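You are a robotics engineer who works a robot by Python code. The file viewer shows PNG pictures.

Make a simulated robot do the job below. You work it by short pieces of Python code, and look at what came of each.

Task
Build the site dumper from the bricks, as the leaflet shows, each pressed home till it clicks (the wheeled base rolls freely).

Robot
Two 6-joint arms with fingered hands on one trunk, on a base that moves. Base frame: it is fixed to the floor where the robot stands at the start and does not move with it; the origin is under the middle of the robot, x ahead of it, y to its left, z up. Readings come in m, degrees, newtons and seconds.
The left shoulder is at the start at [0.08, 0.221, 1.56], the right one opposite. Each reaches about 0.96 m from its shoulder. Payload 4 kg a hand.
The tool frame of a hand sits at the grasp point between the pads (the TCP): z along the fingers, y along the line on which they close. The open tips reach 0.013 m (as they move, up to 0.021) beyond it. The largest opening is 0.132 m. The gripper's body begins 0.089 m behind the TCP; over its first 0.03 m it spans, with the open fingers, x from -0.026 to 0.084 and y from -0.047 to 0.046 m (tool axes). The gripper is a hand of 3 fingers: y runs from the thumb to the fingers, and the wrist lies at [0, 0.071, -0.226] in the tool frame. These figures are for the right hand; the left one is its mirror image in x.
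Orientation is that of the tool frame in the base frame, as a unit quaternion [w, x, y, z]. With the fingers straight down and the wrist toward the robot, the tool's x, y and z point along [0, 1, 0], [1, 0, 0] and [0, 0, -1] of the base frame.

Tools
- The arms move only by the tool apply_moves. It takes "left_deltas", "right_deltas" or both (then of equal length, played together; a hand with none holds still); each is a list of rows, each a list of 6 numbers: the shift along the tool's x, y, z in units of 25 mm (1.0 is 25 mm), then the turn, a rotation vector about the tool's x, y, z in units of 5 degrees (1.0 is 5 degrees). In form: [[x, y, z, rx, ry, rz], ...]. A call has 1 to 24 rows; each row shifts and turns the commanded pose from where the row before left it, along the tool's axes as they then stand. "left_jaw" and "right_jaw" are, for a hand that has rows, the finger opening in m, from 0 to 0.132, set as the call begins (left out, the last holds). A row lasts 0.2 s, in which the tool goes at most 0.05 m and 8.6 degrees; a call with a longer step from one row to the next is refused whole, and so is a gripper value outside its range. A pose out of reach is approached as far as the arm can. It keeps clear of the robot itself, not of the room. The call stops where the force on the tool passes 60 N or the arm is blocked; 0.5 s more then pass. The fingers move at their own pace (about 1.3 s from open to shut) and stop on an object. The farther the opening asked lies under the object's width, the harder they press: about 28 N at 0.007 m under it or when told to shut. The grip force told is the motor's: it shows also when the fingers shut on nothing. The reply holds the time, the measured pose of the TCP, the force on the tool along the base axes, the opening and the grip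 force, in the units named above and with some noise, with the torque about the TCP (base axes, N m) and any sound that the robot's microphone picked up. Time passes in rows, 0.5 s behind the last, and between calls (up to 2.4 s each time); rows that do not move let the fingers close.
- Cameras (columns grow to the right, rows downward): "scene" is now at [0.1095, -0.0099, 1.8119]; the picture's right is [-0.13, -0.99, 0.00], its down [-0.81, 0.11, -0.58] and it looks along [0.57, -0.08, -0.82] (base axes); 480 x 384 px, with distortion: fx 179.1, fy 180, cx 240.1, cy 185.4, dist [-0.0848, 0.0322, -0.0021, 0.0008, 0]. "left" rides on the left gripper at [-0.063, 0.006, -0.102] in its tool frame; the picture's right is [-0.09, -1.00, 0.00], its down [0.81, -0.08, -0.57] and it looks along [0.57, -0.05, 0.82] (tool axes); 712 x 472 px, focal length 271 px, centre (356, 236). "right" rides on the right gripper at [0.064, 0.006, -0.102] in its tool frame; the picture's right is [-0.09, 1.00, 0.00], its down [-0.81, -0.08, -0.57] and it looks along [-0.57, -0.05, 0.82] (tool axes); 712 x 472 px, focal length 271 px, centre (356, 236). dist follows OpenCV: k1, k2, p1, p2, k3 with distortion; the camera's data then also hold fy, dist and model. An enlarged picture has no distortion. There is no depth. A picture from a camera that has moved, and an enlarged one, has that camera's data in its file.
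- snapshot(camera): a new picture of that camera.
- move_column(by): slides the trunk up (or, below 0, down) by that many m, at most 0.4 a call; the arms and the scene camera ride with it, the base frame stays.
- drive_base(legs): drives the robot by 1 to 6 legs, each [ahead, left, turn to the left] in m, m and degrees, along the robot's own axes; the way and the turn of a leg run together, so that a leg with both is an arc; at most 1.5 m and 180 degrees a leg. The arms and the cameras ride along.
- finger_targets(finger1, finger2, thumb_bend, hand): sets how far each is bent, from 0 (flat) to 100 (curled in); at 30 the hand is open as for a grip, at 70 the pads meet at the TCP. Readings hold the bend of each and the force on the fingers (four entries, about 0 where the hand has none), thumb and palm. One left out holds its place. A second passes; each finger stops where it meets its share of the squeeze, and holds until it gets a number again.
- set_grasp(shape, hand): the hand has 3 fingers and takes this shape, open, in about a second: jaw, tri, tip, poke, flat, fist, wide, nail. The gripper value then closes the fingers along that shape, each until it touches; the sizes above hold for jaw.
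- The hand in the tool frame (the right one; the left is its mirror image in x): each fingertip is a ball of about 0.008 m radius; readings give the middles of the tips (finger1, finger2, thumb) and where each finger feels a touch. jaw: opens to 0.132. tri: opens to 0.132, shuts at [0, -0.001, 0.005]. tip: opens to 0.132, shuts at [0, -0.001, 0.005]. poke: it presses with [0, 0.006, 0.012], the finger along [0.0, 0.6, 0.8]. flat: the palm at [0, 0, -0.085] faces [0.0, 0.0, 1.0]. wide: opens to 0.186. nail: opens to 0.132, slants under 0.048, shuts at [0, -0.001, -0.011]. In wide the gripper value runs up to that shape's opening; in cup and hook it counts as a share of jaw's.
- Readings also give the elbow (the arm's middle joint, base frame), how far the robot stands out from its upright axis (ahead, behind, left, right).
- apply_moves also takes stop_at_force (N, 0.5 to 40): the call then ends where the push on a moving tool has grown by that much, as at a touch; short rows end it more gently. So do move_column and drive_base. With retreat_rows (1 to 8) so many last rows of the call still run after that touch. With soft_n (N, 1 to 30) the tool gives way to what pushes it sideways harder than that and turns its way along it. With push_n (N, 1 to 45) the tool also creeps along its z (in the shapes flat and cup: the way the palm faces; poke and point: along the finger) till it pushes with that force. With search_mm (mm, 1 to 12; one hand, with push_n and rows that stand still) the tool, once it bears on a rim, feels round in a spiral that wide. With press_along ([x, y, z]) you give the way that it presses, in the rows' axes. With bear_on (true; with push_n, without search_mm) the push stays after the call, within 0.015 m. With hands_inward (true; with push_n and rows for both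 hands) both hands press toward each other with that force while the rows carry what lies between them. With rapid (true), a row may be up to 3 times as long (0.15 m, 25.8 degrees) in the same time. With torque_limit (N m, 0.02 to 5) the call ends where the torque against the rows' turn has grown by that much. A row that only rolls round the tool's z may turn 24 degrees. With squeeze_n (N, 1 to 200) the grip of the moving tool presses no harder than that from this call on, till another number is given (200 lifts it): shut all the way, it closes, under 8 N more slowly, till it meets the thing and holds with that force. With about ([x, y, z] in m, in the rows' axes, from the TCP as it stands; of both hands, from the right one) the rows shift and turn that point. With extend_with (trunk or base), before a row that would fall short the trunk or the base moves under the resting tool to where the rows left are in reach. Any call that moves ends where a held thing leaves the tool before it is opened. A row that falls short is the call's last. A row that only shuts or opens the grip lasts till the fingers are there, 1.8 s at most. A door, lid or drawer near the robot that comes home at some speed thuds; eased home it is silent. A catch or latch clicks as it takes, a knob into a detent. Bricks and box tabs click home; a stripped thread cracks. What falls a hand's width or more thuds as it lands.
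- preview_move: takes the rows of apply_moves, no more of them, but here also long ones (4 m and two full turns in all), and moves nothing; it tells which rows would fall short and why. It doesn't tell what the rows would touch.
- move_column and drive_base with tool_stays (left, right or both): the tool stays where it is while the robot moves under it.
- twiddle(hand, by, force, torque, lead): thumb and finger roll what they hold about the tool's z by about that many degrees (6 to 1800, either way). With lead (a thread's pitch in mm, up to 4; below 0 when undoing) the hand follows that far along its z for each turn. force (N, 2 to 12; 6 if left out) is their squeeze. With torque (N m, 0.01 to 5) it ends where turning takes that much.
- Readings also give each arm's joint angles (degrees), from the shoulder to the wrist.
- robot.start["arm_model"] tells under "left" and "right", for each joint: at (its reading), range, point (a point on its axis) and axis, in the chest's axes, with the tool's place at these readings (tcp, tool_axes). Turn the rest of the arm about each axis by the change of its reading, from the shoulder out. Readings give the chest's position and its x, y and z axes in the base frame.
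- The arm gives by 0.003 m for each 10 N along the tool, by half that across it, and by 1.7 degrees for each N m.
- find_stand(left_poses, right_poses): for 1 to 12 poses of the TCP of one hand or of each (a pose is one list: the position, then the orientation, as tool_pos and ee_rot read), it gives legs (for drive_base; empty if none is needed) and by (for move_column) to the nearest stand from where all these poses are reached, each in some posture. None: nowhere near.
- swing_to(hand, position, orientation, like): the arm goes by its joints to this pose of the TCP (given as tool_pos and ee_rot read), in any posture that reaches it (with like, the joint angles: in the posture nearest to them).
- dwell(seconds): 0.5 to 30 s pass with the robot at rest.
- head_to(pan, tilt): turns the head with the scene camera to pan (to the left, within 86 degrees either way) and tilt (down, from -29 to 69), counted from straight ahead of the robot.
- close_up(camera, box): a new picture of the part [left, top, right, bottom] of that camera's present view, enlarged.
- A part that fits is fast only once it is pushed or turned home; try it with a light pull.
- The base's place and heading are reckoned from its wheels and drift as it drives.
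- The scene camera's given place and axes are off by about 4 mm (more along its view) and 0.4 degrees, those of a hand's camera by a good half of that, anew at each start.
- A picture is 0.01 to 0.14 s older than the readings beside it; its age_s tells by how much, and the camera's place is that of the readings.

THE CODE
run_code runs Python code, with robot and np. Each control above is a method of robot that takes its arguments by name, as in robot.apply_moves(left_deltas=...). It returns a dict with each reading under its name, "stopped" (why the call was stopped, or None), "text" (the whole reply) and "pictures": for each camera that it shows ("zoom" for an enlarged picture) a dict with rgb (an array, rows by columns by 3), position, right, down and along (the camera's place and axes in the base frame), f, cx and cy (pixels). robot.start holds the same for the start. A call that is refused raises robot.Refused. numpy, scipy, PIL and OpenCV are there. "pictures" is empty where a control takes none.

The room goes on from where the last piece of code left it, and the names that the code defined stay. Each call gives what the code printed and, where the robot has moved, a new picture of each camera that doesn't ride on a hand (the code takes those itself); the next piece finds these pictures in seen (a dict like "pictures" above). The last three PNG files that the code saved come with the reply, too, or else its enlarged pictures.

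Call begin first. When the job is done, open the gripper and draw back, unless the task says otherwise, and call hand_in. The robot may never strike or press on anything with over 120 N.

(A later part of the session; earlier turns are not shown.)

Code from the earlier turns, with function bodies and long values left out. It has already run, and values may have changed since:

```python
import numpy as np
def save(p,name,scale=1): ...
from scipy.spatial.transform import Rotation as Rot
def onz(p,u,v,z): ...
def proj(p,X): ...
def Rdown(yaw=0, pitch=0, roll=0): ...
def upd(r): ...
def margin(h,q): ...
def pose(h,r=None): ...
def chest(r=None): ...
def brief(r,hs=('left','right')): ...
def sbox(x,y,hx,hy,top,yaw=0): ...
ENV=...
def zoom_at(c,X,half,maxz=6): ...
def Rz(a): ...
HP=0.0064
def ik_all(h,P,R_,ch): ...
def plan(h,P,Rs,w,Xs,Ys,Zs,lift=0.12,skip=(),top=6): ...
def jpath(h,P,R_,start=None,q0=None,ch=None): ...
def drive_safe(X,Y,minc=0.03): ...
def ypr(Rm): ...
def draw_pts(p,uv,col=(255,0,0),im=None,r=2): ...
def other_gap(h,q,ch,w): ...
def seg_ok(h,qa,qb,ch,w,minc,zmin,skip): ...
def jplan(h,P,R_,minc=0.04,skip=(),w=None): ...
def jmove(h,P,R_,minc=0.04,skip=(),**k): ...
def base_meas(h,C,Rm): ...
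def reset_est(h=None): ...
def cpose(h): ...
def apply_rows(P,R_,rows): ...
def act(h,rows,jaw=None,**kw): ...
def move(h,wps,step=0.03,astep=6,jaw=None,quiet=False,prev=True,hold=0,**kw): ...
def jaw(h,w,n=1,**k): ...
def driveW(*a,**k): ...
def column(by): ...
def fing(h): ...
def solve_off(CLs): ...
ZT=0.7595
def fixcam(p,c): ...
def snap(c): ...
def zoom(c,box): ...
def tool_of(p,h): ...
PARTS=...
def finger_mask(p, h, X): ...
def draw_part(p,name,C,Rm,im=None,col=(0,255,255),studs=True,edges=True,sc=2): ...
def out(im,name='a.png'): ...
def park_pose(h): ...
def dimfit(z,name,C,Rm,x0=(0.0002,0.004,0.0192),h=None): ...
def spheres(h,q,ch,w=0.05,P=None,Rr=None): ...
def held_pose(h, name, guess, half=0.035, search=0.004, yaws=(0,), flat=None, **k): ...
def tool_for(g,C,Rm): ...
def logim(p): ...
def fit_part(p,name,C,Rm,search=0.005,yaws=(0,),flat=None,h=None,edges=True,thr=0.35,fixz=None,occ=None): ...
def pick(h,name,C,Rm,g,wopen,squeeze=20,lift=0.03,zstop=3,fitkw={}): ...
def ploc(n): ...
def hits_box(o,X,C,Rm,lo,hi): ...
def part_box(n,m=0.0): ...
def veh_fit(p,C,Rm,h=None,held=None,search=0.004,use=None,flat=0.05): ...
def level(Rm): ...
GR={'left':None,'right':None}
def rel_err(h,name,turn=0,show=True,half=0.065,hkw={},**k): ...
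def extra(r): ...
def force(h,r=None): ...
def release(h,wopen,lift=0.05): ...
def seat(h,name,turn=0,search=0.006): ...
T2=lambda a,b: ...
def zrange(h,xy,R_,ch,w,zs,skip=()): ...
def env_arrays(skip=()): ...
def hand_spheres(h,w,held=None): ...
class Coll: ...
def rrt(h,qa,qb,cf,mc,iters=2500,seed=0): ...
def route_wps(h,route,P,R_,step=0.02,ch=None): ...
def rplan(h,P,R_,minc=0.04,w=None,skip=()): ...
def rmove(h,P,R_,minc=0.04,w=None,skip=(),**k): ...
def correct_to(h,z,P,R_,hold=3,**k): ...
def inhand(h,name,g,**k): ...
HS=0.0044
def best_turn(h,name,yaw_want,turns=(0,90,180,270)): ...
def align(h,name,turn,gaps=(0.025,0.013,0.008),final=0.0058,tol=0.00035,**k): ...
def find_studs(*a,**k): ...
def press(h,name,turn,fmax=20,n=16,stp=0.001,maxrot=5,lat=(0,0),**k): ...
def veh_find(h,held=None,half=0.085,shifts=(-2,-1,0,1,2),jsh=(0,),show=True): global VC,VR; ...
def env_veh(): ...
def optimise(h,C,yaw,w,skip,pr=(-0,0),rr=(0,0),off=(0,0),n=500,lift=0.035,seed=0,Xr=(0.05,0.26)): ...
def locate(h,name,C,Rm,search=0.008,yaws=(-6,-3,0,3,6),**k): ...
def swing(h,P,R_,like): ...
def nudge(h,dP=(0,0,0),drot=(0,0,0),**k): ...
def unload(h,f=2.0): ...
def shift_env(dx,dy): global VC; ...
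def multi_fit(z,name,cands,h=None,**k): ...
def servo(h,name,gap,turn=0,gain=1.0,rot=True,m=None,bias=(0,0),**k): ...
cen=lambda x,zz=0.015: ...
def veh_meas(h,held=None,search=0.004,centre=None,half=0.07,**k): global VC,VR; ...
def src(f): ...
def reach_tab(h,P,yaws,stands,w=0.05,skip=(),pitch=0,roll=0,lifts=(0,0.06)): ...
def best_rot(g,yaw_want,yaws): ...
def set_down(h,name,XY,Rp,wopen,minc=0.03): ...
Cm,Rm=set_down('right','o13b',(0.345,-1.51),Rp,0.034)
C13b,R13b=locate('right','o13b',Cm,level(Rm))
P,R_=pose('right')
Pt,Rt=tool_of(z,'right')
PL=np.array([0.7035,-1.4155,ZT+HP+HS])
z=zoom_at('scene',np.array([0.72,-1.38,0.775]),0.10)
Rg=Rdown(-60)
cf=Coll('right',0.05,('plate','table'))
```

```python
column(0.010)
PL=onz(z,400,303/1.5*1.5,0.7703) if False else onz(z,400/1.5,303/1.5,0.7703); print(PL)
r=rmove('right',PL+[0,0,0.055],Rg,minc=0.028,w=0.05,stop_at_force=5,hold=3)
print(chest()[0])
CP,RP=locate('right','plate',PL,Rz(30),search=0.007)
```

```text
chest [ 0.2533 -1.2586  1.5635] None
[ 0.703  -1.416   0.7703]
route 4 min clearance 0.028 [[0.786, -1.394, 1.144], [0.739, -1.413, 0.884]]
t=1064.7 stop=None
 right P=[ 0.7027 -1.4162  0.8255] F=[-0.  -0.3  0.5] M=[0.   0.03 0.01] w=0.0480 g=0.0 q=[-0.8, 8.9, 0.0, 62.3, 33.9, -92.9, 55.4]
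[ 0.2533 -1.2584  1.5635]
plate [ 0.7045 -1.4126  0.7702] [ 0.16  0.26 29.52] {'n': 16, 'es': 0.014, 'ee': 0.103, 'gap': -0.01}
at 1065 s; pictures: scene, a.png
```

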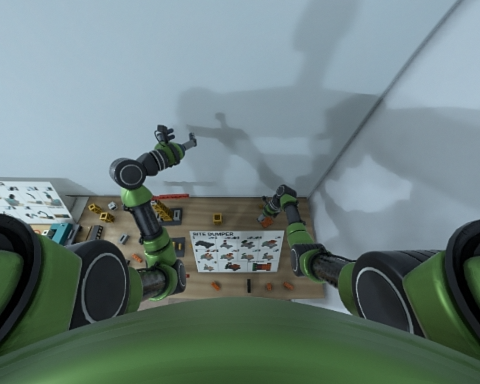

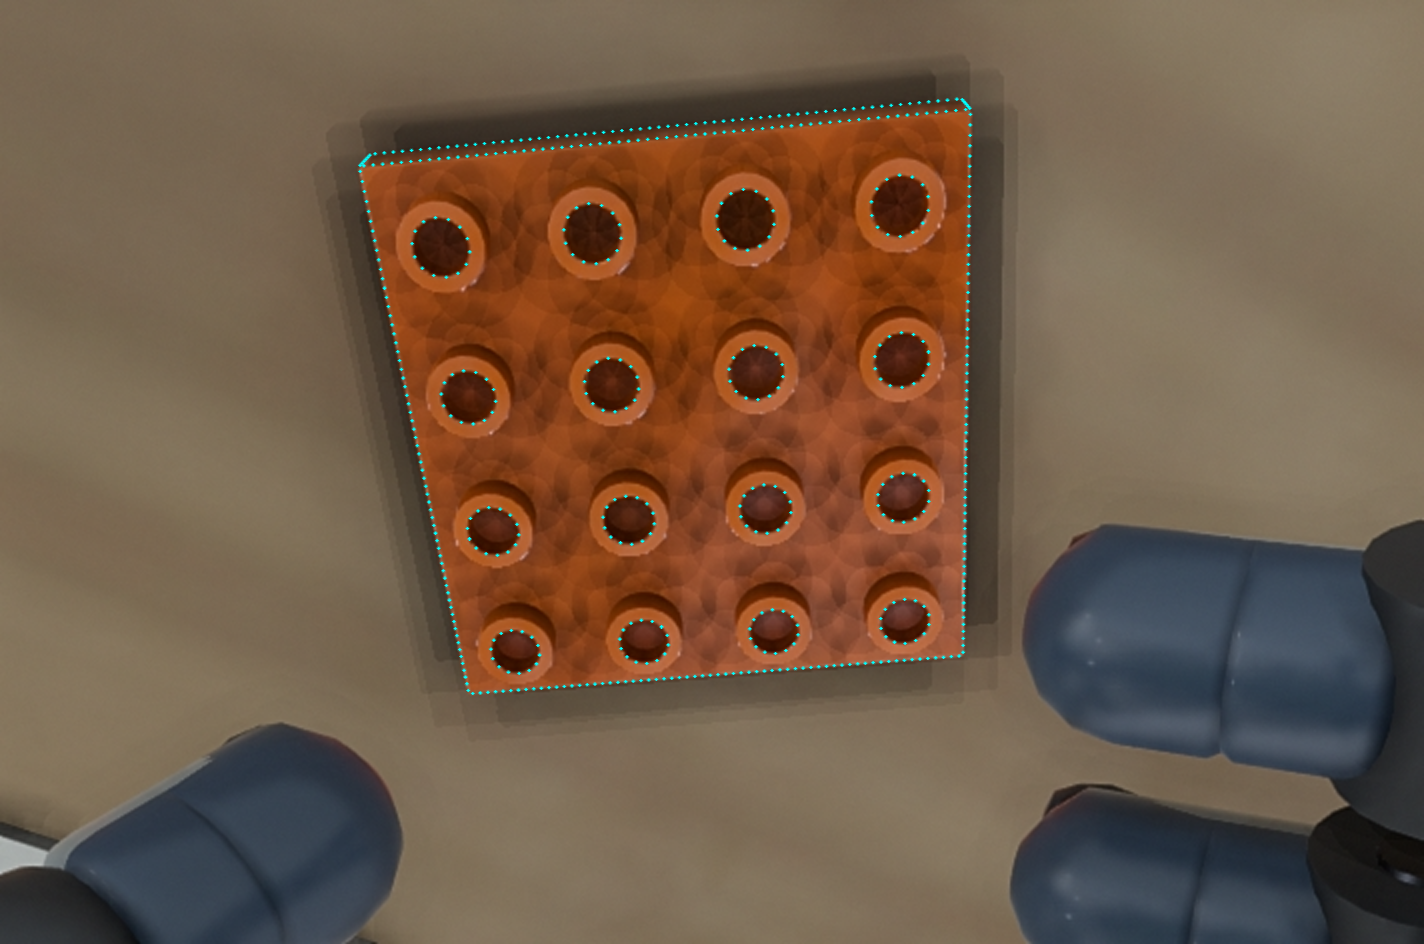

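```python
h='right'
g=(np.array([0,-0.0008,-0.004]),Rdown(ypr(RP)[2]-90).T@RP)
Pg,Rg=tool_for(g,CP,RP)
move(h,[(Pg+[0,0,0.018],Rg)],step=0.01,hold=3,stop_at_force=4,quiet=True)
def part_in_tool(h,name,C,Rm,half=None,**k):
    z=zoom_at(h,C,half or max(PARTS[name][:2])*0.008+0.018); C2,R2,info=fit_part(z,name,C,Rm,flat=0.3,h=h,search=0.004,**k); Pt,Rt=tool_of(z,h)
    print('in tool',(Rt.T@(C2-Pt)*1000).round(2),'world',C2,ypr(R2),info); return C2,R2,z,Pt,Rt
CP,R2,z,Pt,Rt=part_in_tool(h,'plate',CP,RP); RP=level(R2)
Pg,Rg=tool_for(g,CP,RP); r=correct_to(h,z,Pg+[0,0,0.006],Rg,step=0.004,stop_at_force=3)
CP,R2,z,Pt,Rt=part_in_tool(h,'plate',CP,RP)
for i in range(7):
    r=nudge(h,(0,0,-0.001),hold=1); F=force(h); print(i,F.round(1),r['right_finger_forces'] if 'right_finger_forces' in r else '')
    if F[2]>1.5: break
fing(h)
CP,R2,z,Pt,Rt=part_in_tool(h,'plate',CP,RP); out(draw_part(z,'plate',CP,R2))
```

```text
in tool [ 1.85  0.72 13.64] world [ 0.704  -1.4133  0.7702] [ 0.06  0.38 29.54] {'n': 16, 'es': 0.016, 'ee': 0.147, 'gap': 0.06}
in tool [-0.46 -0.14  1.29] world [ 0.7051 -1.4117  0.7708] [ 0.11  0.5  29.47] {'n': 16, 'es': 0.037, 'ee': 0.1, 'gap': 0.05}
0 [-0.3 -0.8 -0.7] 
1 [0.2 0.1 0. ] 
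2 [-1.2 -0.6  0.5] 
3 [ 0.6  0.9 -1.3] 
4 [-0.1  1.1  1.3] 
5 [-0.3 -0.1 -0.3] 
6 [ 0.8  0.1 -0.3] 
   tips [[0.0118, 0.0324, -0.0113], [-0.0121, 0.032, -0.0108], [-0.0003, -0.0325, -0.0125]] ff [0.0, 0.0, 0.0, 0.0, 0.0, 0.0] {}
in tool [-0.03 -1.65 -5.07] world [ 0.7055 -1.4115  0.7685] [-0.04  0.45 29.63] {'n': 15, 'es': 0.038, 'ee': 0.098, 'gap': 0.05}
at 1073 s; pictures: scene, a.png
```

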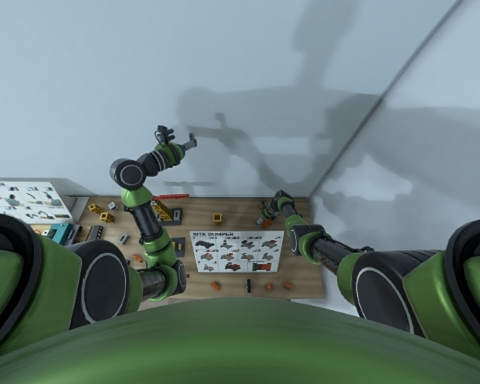

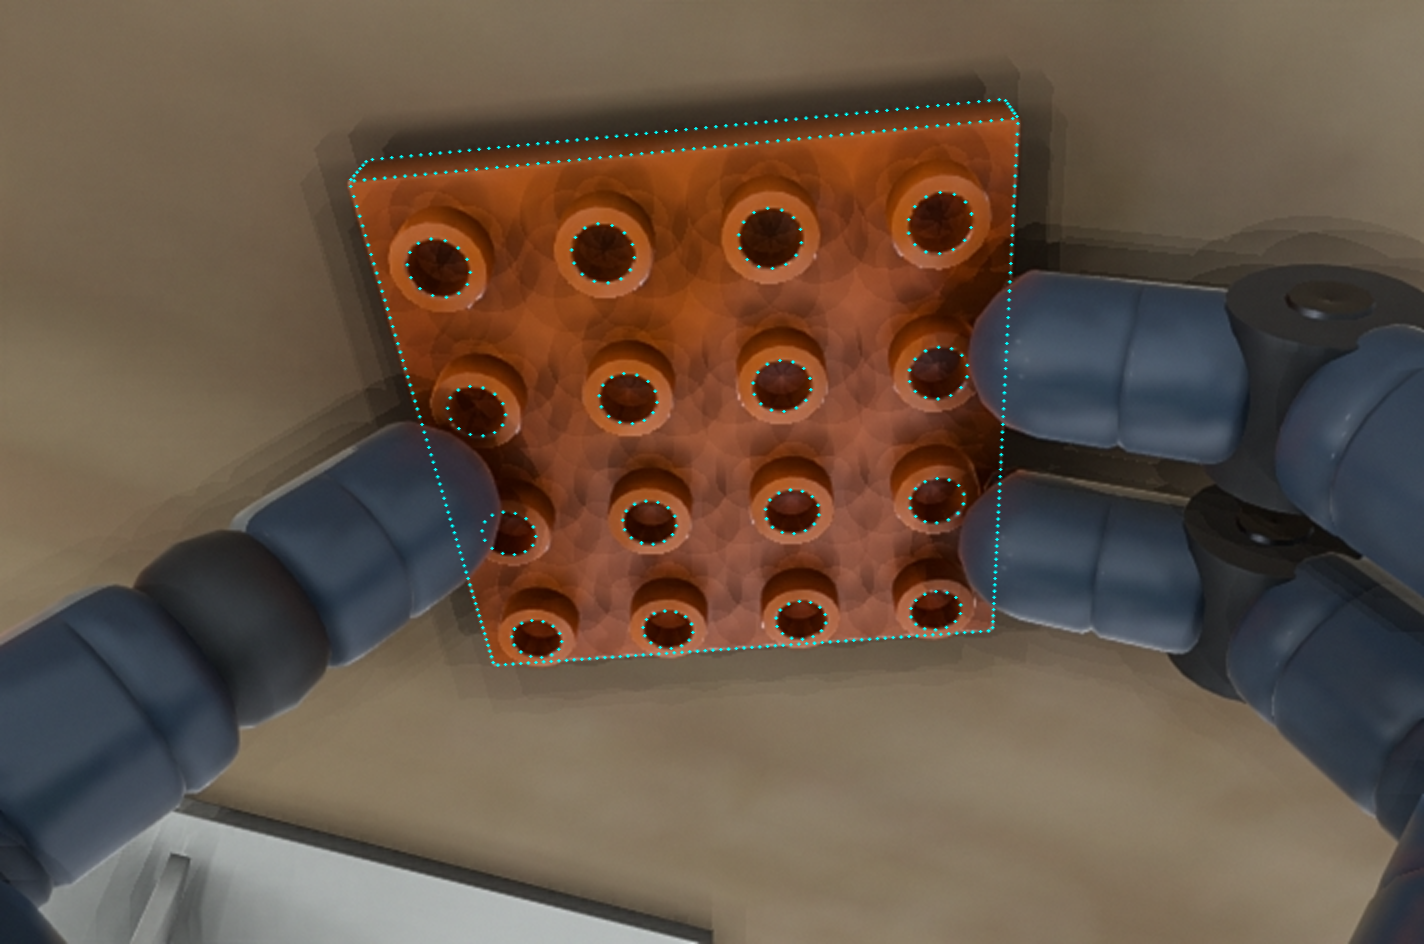

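```python
P,R_=pose(h); nudge(h,R_@[0,-0.0007,0],hold=1)
for i in range(5):
    r=nudge(h,(0,0,-0.0006),hold=2); F=force(h); print(i,F.round(1)); fing(h)
    if F[2]>1.5: break
CP,R2,z,Pt,Rt=part_in_tool(h,'plate',CP,RP); out(draw_part(z,'plate',CP,R2))
```

```text
0 [-0.4 -0.2  1.5]
   tips [[0.0118, 0.0324, -0.0113], [-0.0121, 0.032, -0.0108], [-0.0003, -0.0325, -0.0125]] ff [0.0, 0.5, 0.0, 0.0, 0.5, 0.1] {'right_touch': [None, [-0.0101, 0.0272, -0.0056], [0.0049, -0.0305, -0.004]]}
1 [-1.   1.8  1. ]
   tips [[0.0118, 0.0324, -0.0113], [-0.0121, 0.032, -0.0108], [-0.0004, -0.0336, -0.0119]] ff [0.0, 0.3, 0.1, 0.0, 1.7, 0.0] {'right_touch': [None, [-0.0094, 0.0267, -0.0063], [-0.0028, -0.0327, -0.0028]]}
2 [0.7 0.2 2.8]
   tips [[0.0118, 0.0324, -0.0113], [-0.0118, 0.0323, -0.0098], [-0.0004, -0.0336, -0.0119]] ff [0.0, 2.3, 0.1, 0.0, 0.9, 0.0] {'right_touch': [None, [-0.0095, 0.0278, -0.0032], [0.0001, -0.0329, -0.0031]]}
in tool [ 0.34 -1.66 -5.89] world [ 0.7054 -1.4106  0.7691] [-0.07  0.56 29.59] {'n': 15, 'es': 0.038, 'ee': 0.093, 'gap': 0.06}
at 1076 s; pictures: scene, a.png
```

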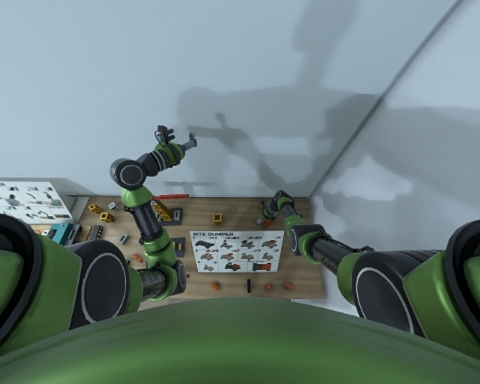

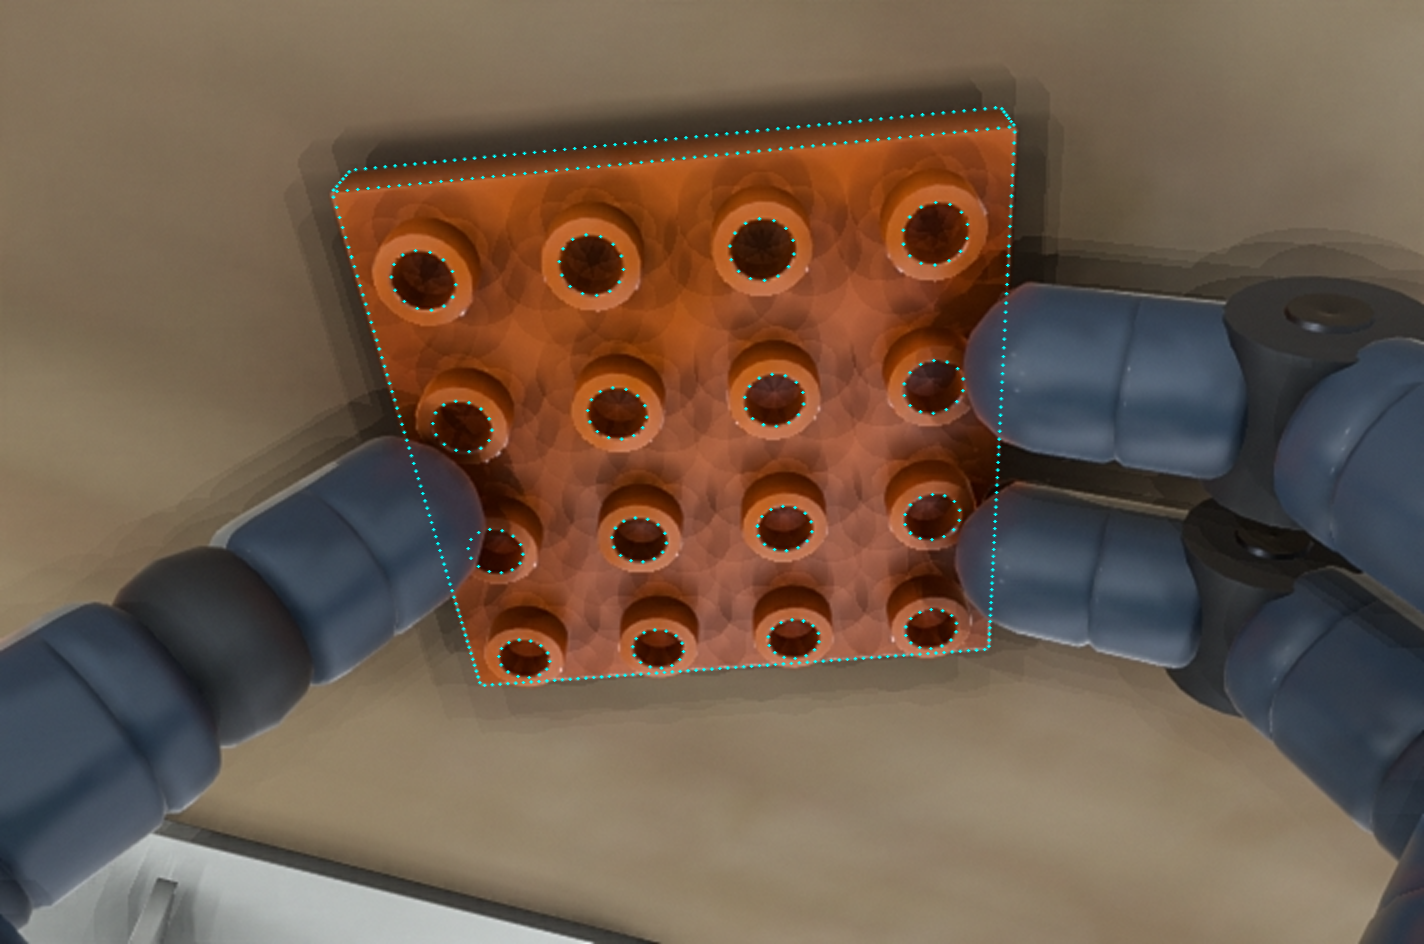

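```python
r=jaw(h,0.0,n=5,squeeze_n=10,push_n=3); brief(r,(h,)); fing(h); print(extra(r))
CP,R2,z,Pt,Rt=part_in_tool(h,'plate',CP,RP); out(draw_part(z,'plate',CP,R2))
```

```text
t=1076.7 stop=None
 right P=[ 0.705  -1.4137  0.7643] F=[ 0.8 -0.2  2.6] M=[-0.03  0.   -0.01] w=0.0478 g=4.9 q=[-1.1, 18.3, 0.0, 36.2, 34.9, -78.6, 46.6]
   tips [[0.0125, 0.0312, -0.0107], [-0.0114, 0.031, -0.0103], [-0.0003, -0.0328, -0.0119]] ff [2.6, 2.3, 0.1, 0.0, 4.6, 0.0] {'right_touch': [[0.0102, 0.0253, -0.0064], [-0.0099, 0.0271, -0.0061], [0.0004, -0.033, -0.0025]]}

in tool [ 0.58 -1.46 -6.21] world [ 0.7054 -1.4105  0.7691] [-0.09  0.48 29.67] {'n': 14, 'es': 0.036, 'ee': 0.108, 'gap': 0.09}
at 1077 s; pictures: scene, a.png
```

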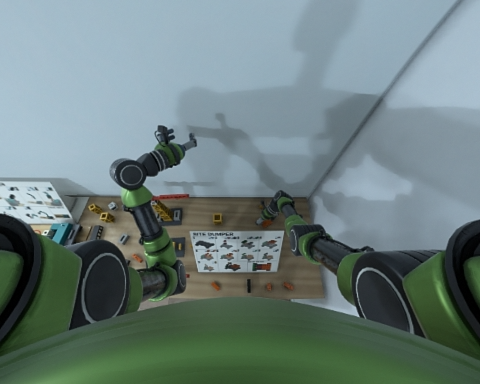

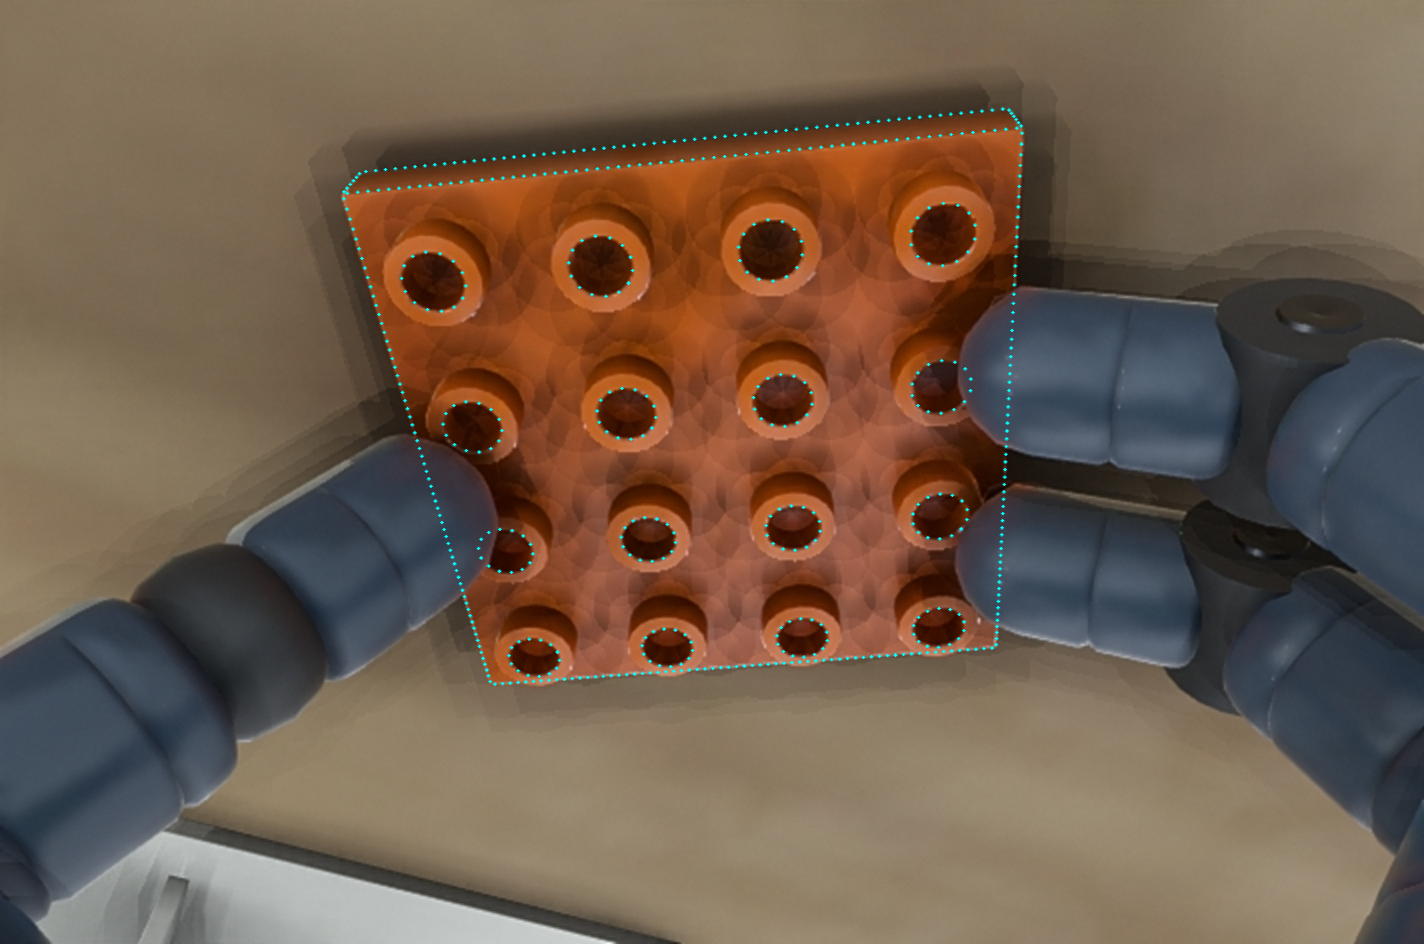

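```python
r=jaw(h,0.0,n=4,squeeze_n=10); brief(r,(h,)); fing(h)
for i in range(4):
    r=nudge(h,(0,0,0.0012),hold=2); print(force(h).round(1),r['right_grip_width'],r['right_grasp_force']); fing(h)
    CP,R2,z,Pt,Rt=part_in_tool(h,'plate',CP,RP)
out(draw_part(z,'plate',CP,R2))
```

```text
t=1077.6 stop=None
 right P=[ 0.705  -1.4137  0.7643] F=[1.4 0.2 2.8] M=[ 0.   -0.06  0.01] w=0.0478 g=5.2 q=[-1.1, 18.3, 0.0, 36.2, 34.9, -78.7, 46.6]
   tips [[0.0125, 0.0312, -0.0107], [-0.0114, 0.031, -0.0103], [-0.0003, -0.0328, -0.0119]] ff [2.5, 2.4, 0.0, 0.0, 4.5, 0.0] {'right_touch': [[0.0101, 0.027, -0.0062], [-0.0105, 0.0275, -0.0057], [0.0001, -0.0329, -0.0019]]}
[0.8 0.1 1.2] 0.0478 9.8
   tips [[0.0125, 0.0312, -0.0107], [-0.0114, 0.031, -0.0103], [-0.0003, -0.0328, -0.0119]] ff [4.0, 3.2, 0.0, 0.0, 7.5, 0.0] {'right_touch': [[0.0095, 0.0265, -0.0054], [-0.0093, 0.0271, -0.0051], [0.0007, -0.0332, -0.0019]]}
in tool [ 0.61 -1.13 -6.01] world [ 0.7038 -1.4113  0.7702] [ 0.52  0.5  29.82] {'n': 14, 'es': 0.033, 'ee': 0.111, 'gap': 0.07}
[ 0.1 -0.9  0.4] 0.0468 10.1
   tips [[0.0118, 0.0322, -0.0104], [-0.0115, 0.0322, -0.0108], [-0.0003, -0.0328, -0.0119]] ff [4.6, 4.0, 0.0, 0.0, 8.4, 0.0] {'right_touch': [[0.0092, 0.0273, -0.004], [-0.0087, 0.0272, -0.004], [0.0002, -0.0319, -0.0021]]}
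in tool [ 0.57 -0.67 -5.79] world [ 0.7037 -1.4114  0.7707] [ 1.31  0.65 29.74] {'n': 14, 'es': 0.032, 'ee': 0.087, 'gap': 0.08}
[ 0.8  0.6 -0.9] 0.0468 9.6
   tips [[0.0118, 0.0322, -0.0104], [-0.0115, 0.0322, -0.0108], [-0.0003, -0.0328, -0.0119]] ff [5.0, 4.0, 0.0, 0.1, 8.8, 0.0] {'right_touch': [[0.0083, 0.027, -0.0044], [-0.0093, 0.0279, -0.004], [0.0, -0.0317, -0.0023]]}
in tool [ 0.57 -0.68 -5.77] world [ 0.7042 -1.4125  0.7729] [ 1.39  0.6  29.71] {'n': 14, 'es': 0.034, 'ee': 0.071, 'gap': 0.07}
[-0.2  1.2  0.2] 0.0474 10.0
   tips [[0.0123, 0.031, -0.0112], [-0.0115, 0.0313, -0.0112], [-0.0003, -0.0328, -0.0119]] ff [5.4, 4.4, 0.1, 0.1, 9.6, 0.0] {'right_touch': [[0.0087, 0.0268, -0.0044], [-0.0099, 0.0269, -0.0043], [0.0008, -0.0329, -0.0019]]}
in tool [ 0.56 -0.97 -6.02] world [ 0.7032 -1.4123  0.7731] [ 0.91  0.1  29.77] {'n': 14, 'es': 0.031, 'ee': 0.075, 'gap': 0.08}
at 1081 s; pictures: scene, a.png
```

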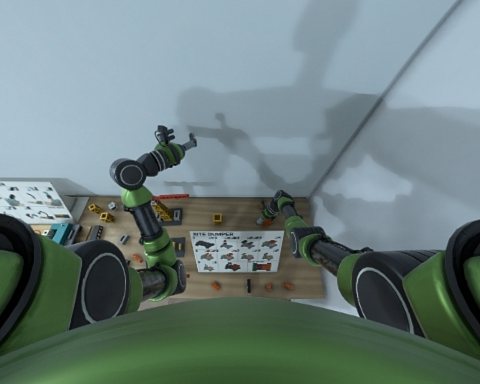

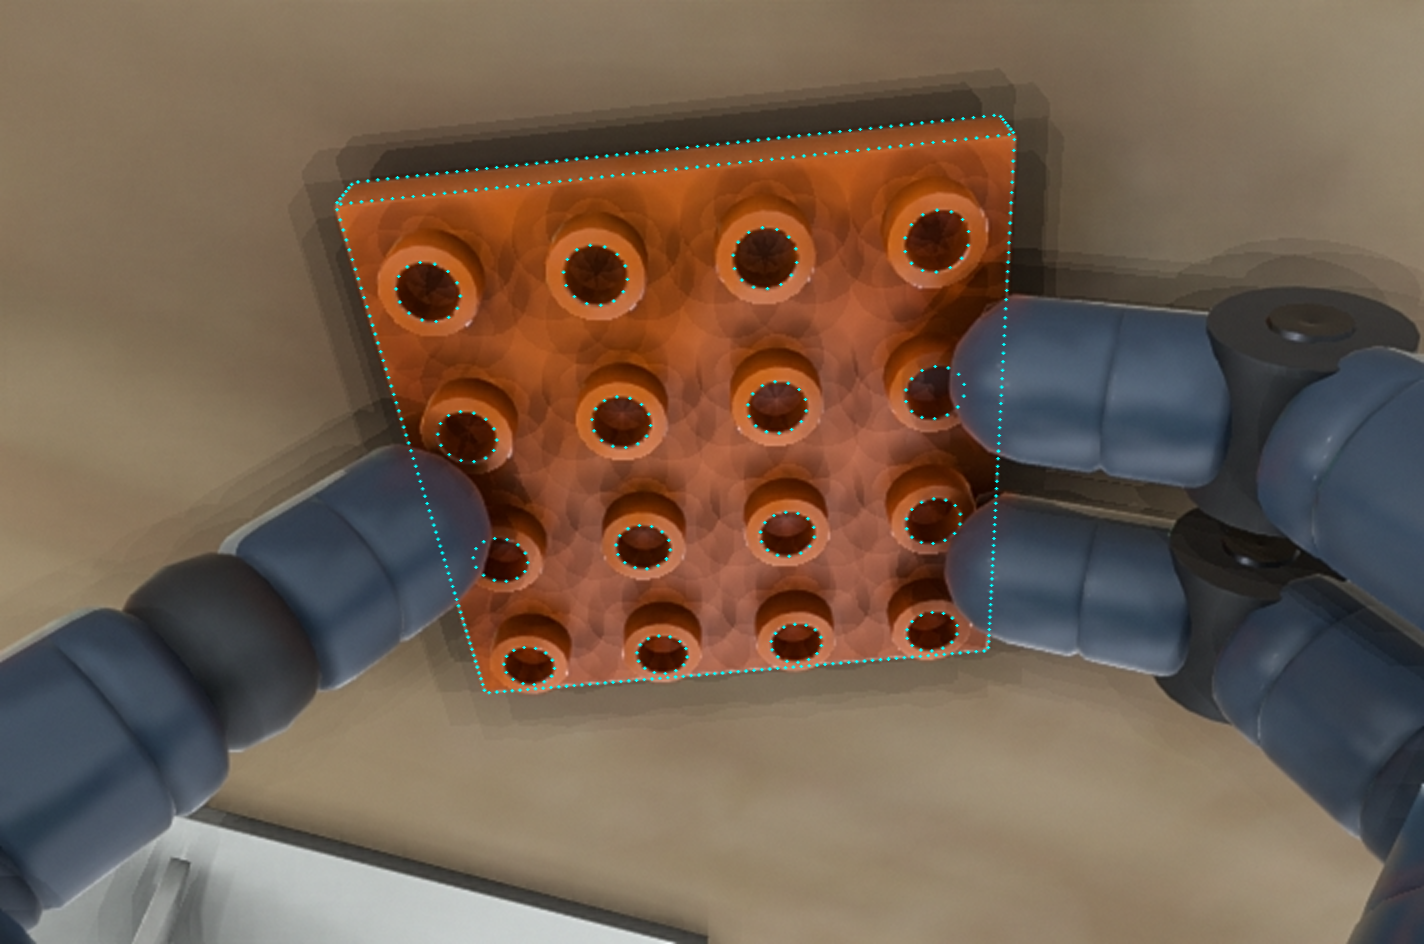

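```python
g=(Rt.T@(CP-Pt),Rt.T@R2)
for k in range(3):
    r=upd(robot.dwell(seconds=5)); g2,z,C,Rm=inhand(h,'plate',g); fing(h)
    print(np.degrees(Rot.from_matrix(g2[1]@g[1].T).as_rotvec()).round(2))
out(draw_part(z,'plate',C,Rm))
```

```text
in hand [ 0.58 -1.45 -6.11] world [ 0.7029 -1.4119  0.7732] [ 0.34 -0.27 29.72] {'n': 15, 'es': 0.037, 'ee': 0.083, 'gap': 0.09} w 0.0478 10.1
   tips [[0.0123, 0.031, -0.0112], [-0.0115, 0.0313, -0.0112], [-0.0003, -0.0328, -0.0119]] ff [5.2, 4.0, 0.0, 0.0, 9.1, 0.1] {'right_touch': [[0.0083, 0.0271, -0.0037], [-0.0086, 0.027, -0.004], [0.0007, -0.0334, -0.0015]]}
[-0.59  0.39  0.04]
in hand [ 0.58 -1.45 -6.11] world [ 0.7029 -1.4119  0.7731] [ 0.33 -0.28 29.72] {'n': 15, 'es': 0.037, 'ee': 0.083, 'gap': 0.09} w 0.0478 9.8
   tips [[0.0123, 0.031, -0.0112], [-0.0115, 0.0313, -0.0112], [-0.0003, -0.0328, -0.0119]] ff [5.2, 4.0, 0.1, 0.0, 9.1, 0.0] {'right_touch': [[0.008, 0.0271, -0.0045], [-0.0097, 0.027, -0.0041], [0.0016, -0.0328, -0.0023]]}
[-0.59  0.4   0.04]
in hand [ 0.58 -1.41 -6.11] world [ 0.7029 -1.4119  0.7732] [ 0.33 -0.33 29.73] {'n': 15, 'es': 0.035, 'ee': 0.082, 'gap': 0.09} w 0.0478 10.0
   tips [[0.0123, 0.031, -0.0112], [-0.0115, 0.0313, -0.0112], [-0.0003, -0.0328, -0.0119]] ff [5.3, 3.5, 0.0, 0.0, 8.6, 0.0] {'right_touch': [[0.008, 0.0271, -0.0035], [-0.0085, 0.0267, -0.0035], [0.0016, -0.0329, -0.0014]]}
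[-0.6   0.45  0.03]
at 1096 s; pictures: scene, a.png
```

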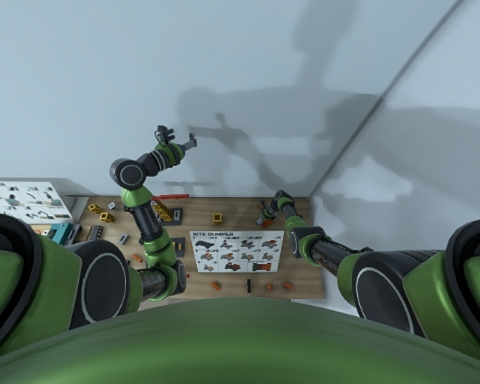

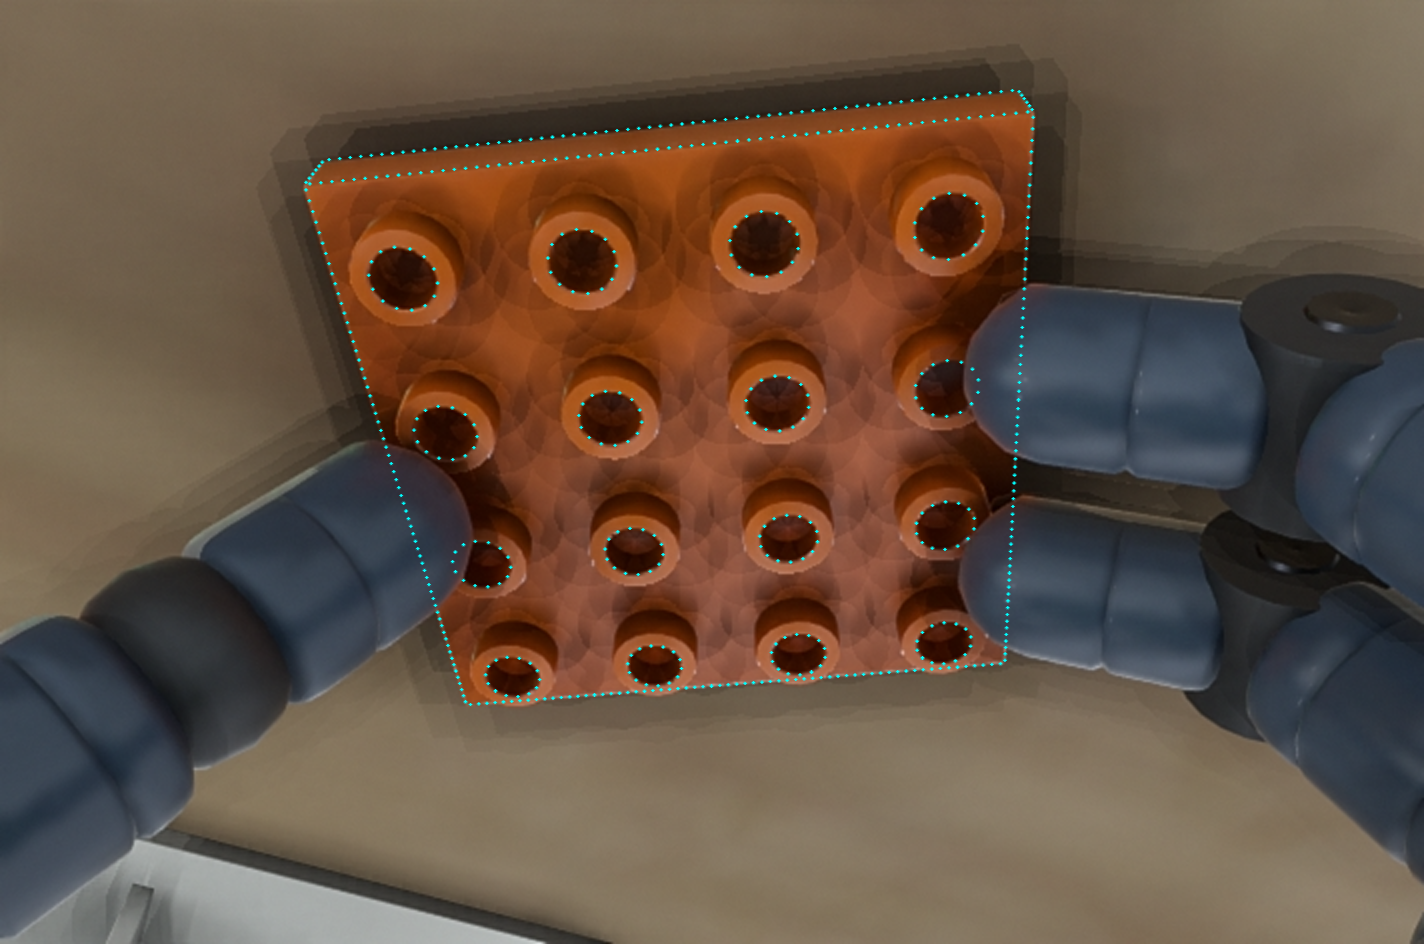

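```python
GR[h]=('plate',g2); ENV.pop('plate')
r=nudge(h,(0,0,0.02),step=0.004); r=nudge(h,(0,0,0.04),step=0.01,stop_at_force=5)
g2,z,C,Rm=inhand(h,'plate',GR[h][1]); GR[h]=('plate',g2)
r=rmove(h,*park_pose(h),minc=0.028,stop_at_force=6)
g2,z,C,Rm=inhand(h,'plate',GR[h][1]); GR[h]=('plate',g2); fing(h)
out(draw_part(z,'plate',C,Rm))
```

```text
in hand [ 0.57 -1.42 -6.09] world [ 0.7047 -1.4121  0.8338] [ 0.28 -0.32 29.74] {'n': 16, 'es': 0.039, 'ee': 0.098, 'gap': 0.13} w 0.0478 10.0
route 3 min clearance 0.028 [[0.74, -1.554, 1.192]]
t=1112.0 stop=stopped in row 17 (right hand): the held thing left the tool; the commanded pose is now the measured one
 right P=[ 0.7742 -1.5205  1.0692] F=[-0.7 -0.3  0.1] M=[0.01 0.01 0.01] w=0.0258 g=0.1 q=[10.9, -3.1, 0.0, 115.1, 32.8, -95.9, 70.6]
  >> heard: thud | stopped in row 17 (right hand): the held thing left the tool; the commanded pose is now the measured one
in hand [ 0.37 -1.99 -4.83] world [ 0.7723 -1.5151  1.0714] [-16.56 -27.71  10.2 ] {'n': 0, 'es': -1, 'ee': 0.165, 'gap': -0.0} w 0.0258 0.1
   tips [[0.0125, 0.0217, -0.0108], [-0.0126, 0.0207, -0.0108], [0.0, -0.022, -0.013]] ff [0.0, 0.0, 0.0, 0.1, 0.0, 0.1] {}
at 1112 s; pictures: scene, a.png
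```

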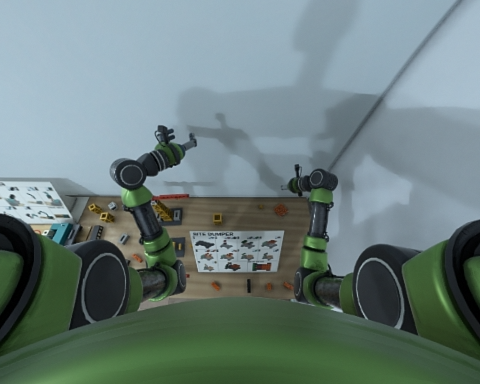

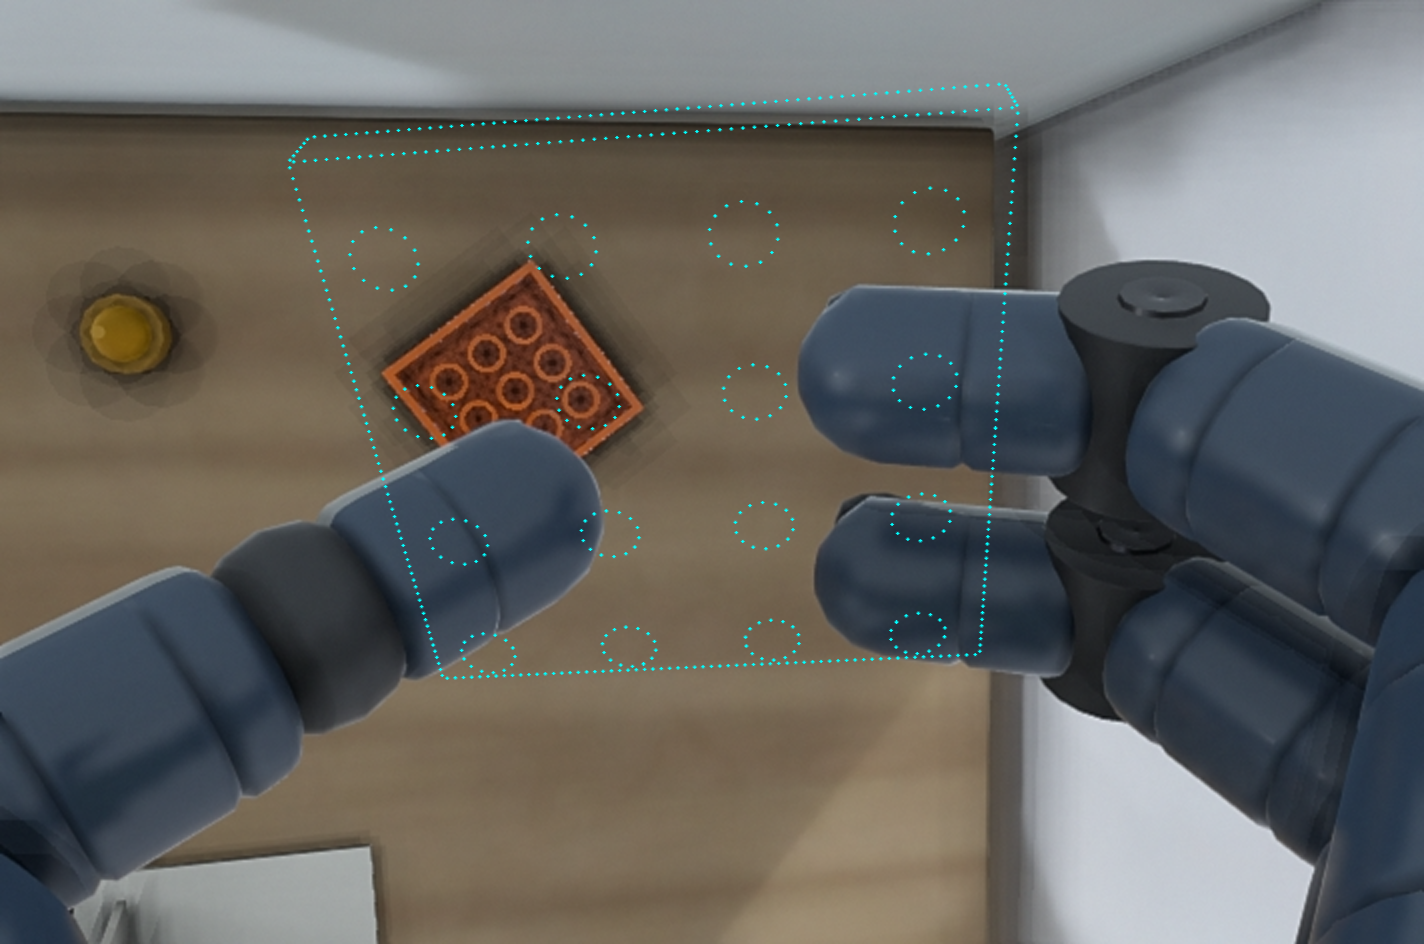

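```python
GR[h]=None; reset_est()
upd(robot.set_grasp(shape='jaw',hand='right')); r=jaw(h,0.10,n=2)
z=zoom_at('scene',np.array([0.76,-1.48,0.77]),0.11); save(z,'z.png',1.5)
print(proj(z,np.array([ENV['cone'][0]+[0,0,0.01]]))*1.5)
zh=zoom_at('right',np.array([0.77,-1.52,0.77]),0.07); save(zh,'zh.png',1.5)
```

```text
[[248.2994 239.798 ]]
at 1115 s; pictures: scene, z.png, zh.png
```

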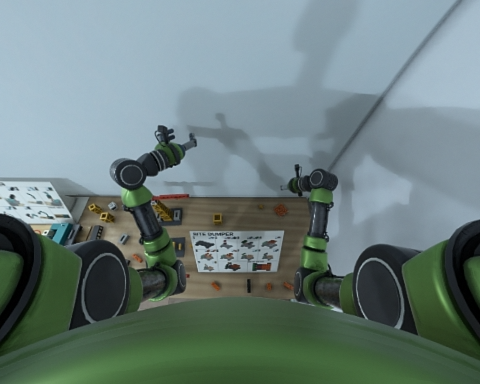

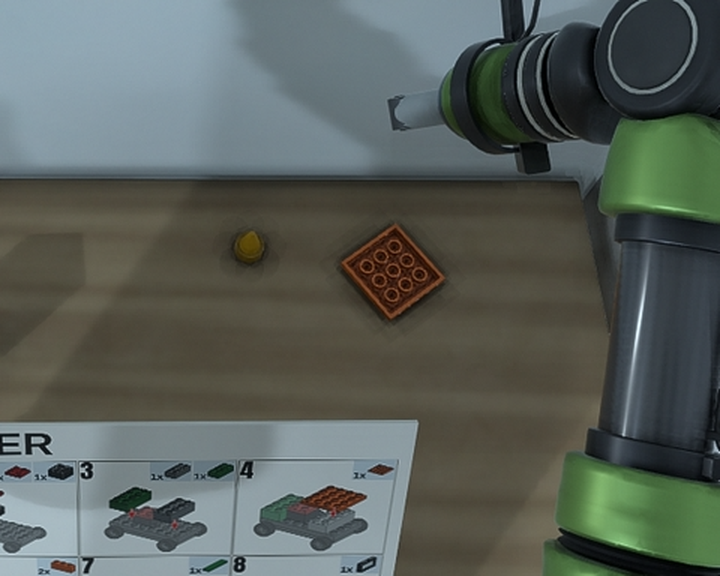

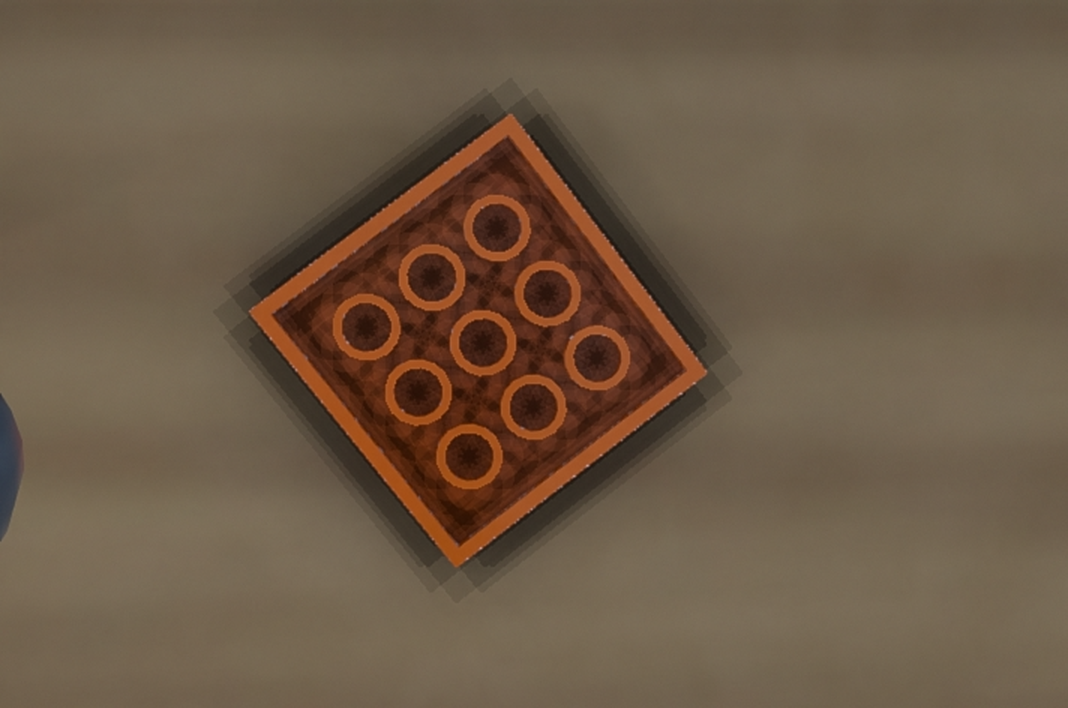

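```python
NOSTUD={'tile','plateU'}; PARTS['plateU']=(4,4,0.0064)
SRC_fit=src(fit_part).replace("name!='tile'","name not in NOSTUD").replace("name=='tile'","name in NOSTUD"); exec(SRC_fit)
cs=np.array([onz(zh,u/1.5,v/1.5,ZT+HP+HS) for u,v in ((512,114),(707,373),(457,567),(250,311))]); print(cs,np.linalg.norm(cs-np.roll(cs,1,0),axis=1))
d=cs[0]-cs[3]; a=np.degrees(np.arctan2(d[1],d[0])); print(a)
CU=cs.mean(0)+[0,0,HS]
CU,RU,info=fit_part(zh,'plateU',CU,Rz(a),flat=0.3,fixz=CU[2]); print(CU,ypr(RU),info); out(draw_part(zh,'plateU',CU,RU,studs=False))
ENV['plate']=sbox(CU[0],CU[1],0.032,0.032,0.7703,a)
for y in (a,a-90,a+90,a+180):
    b=optimise('right',CU*[1,1,0]+[0,0,ZT+0.0105],y,0.08,('plate','table'),pr=(0,0),rr=(0,0),n=400,lift=0.04)
```

```text
[[ 0.8166 -1.5175  0.7703]
 [ 0.7652 -1.5543  0.7703]
 [ 0.7283 -1.5031  0.7703]
 [ 0.7798 -1.4661  0.7703]] [0.0632 0.0632 0.0631 0.0634]
-54.3870497615346
[ 0.7725 -1.51    0.7748] [ -0.04  -0.01 -54.27] {'n': 0, 'es': -1, 'ee': 0.023, 'gap': -0.02}
right -54.3870497615346 score -0.007 [ 0.2221 -1.3     1.4605  0.      0.      0.    ] [  5.  27.   0.  44.  29. -99.  47.] (8, (-0.007, 'wall', 'wrist'), (-0.007, 'wall', 'wrist'))
right -144.3870497615346 score 0.028 [ 0.256  -1.1562  1.5684  0.      0.      0.    ] [ 24.  20.   0.  34.  52. -45.  85.] (16, (0.028, 'wall', 'finger'), (0.028, 'wall', 'finger'))
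right 35.6129502384654 score -0.023 [ 0.2376 -1.0561  1.4418  0.      0.      0.    ] [ 20.  35.   0.  34. -32. -94. -51.] (12, (-0.023, 'wall', 'wrist'), (-0.023, 'wall', 'wrist'))
right 125.6129502384654 score 0.035 [ 0.2283 -1.0751  1.5511  0.      0.      0.    ] [  20.   27.    0.   26.  -51.  -28. -105.] (8, (0.036, 'leaflet', 'fore'), (0.035, 'leaflet', 'fore'))
at 1115 s; pictures: a.png
```

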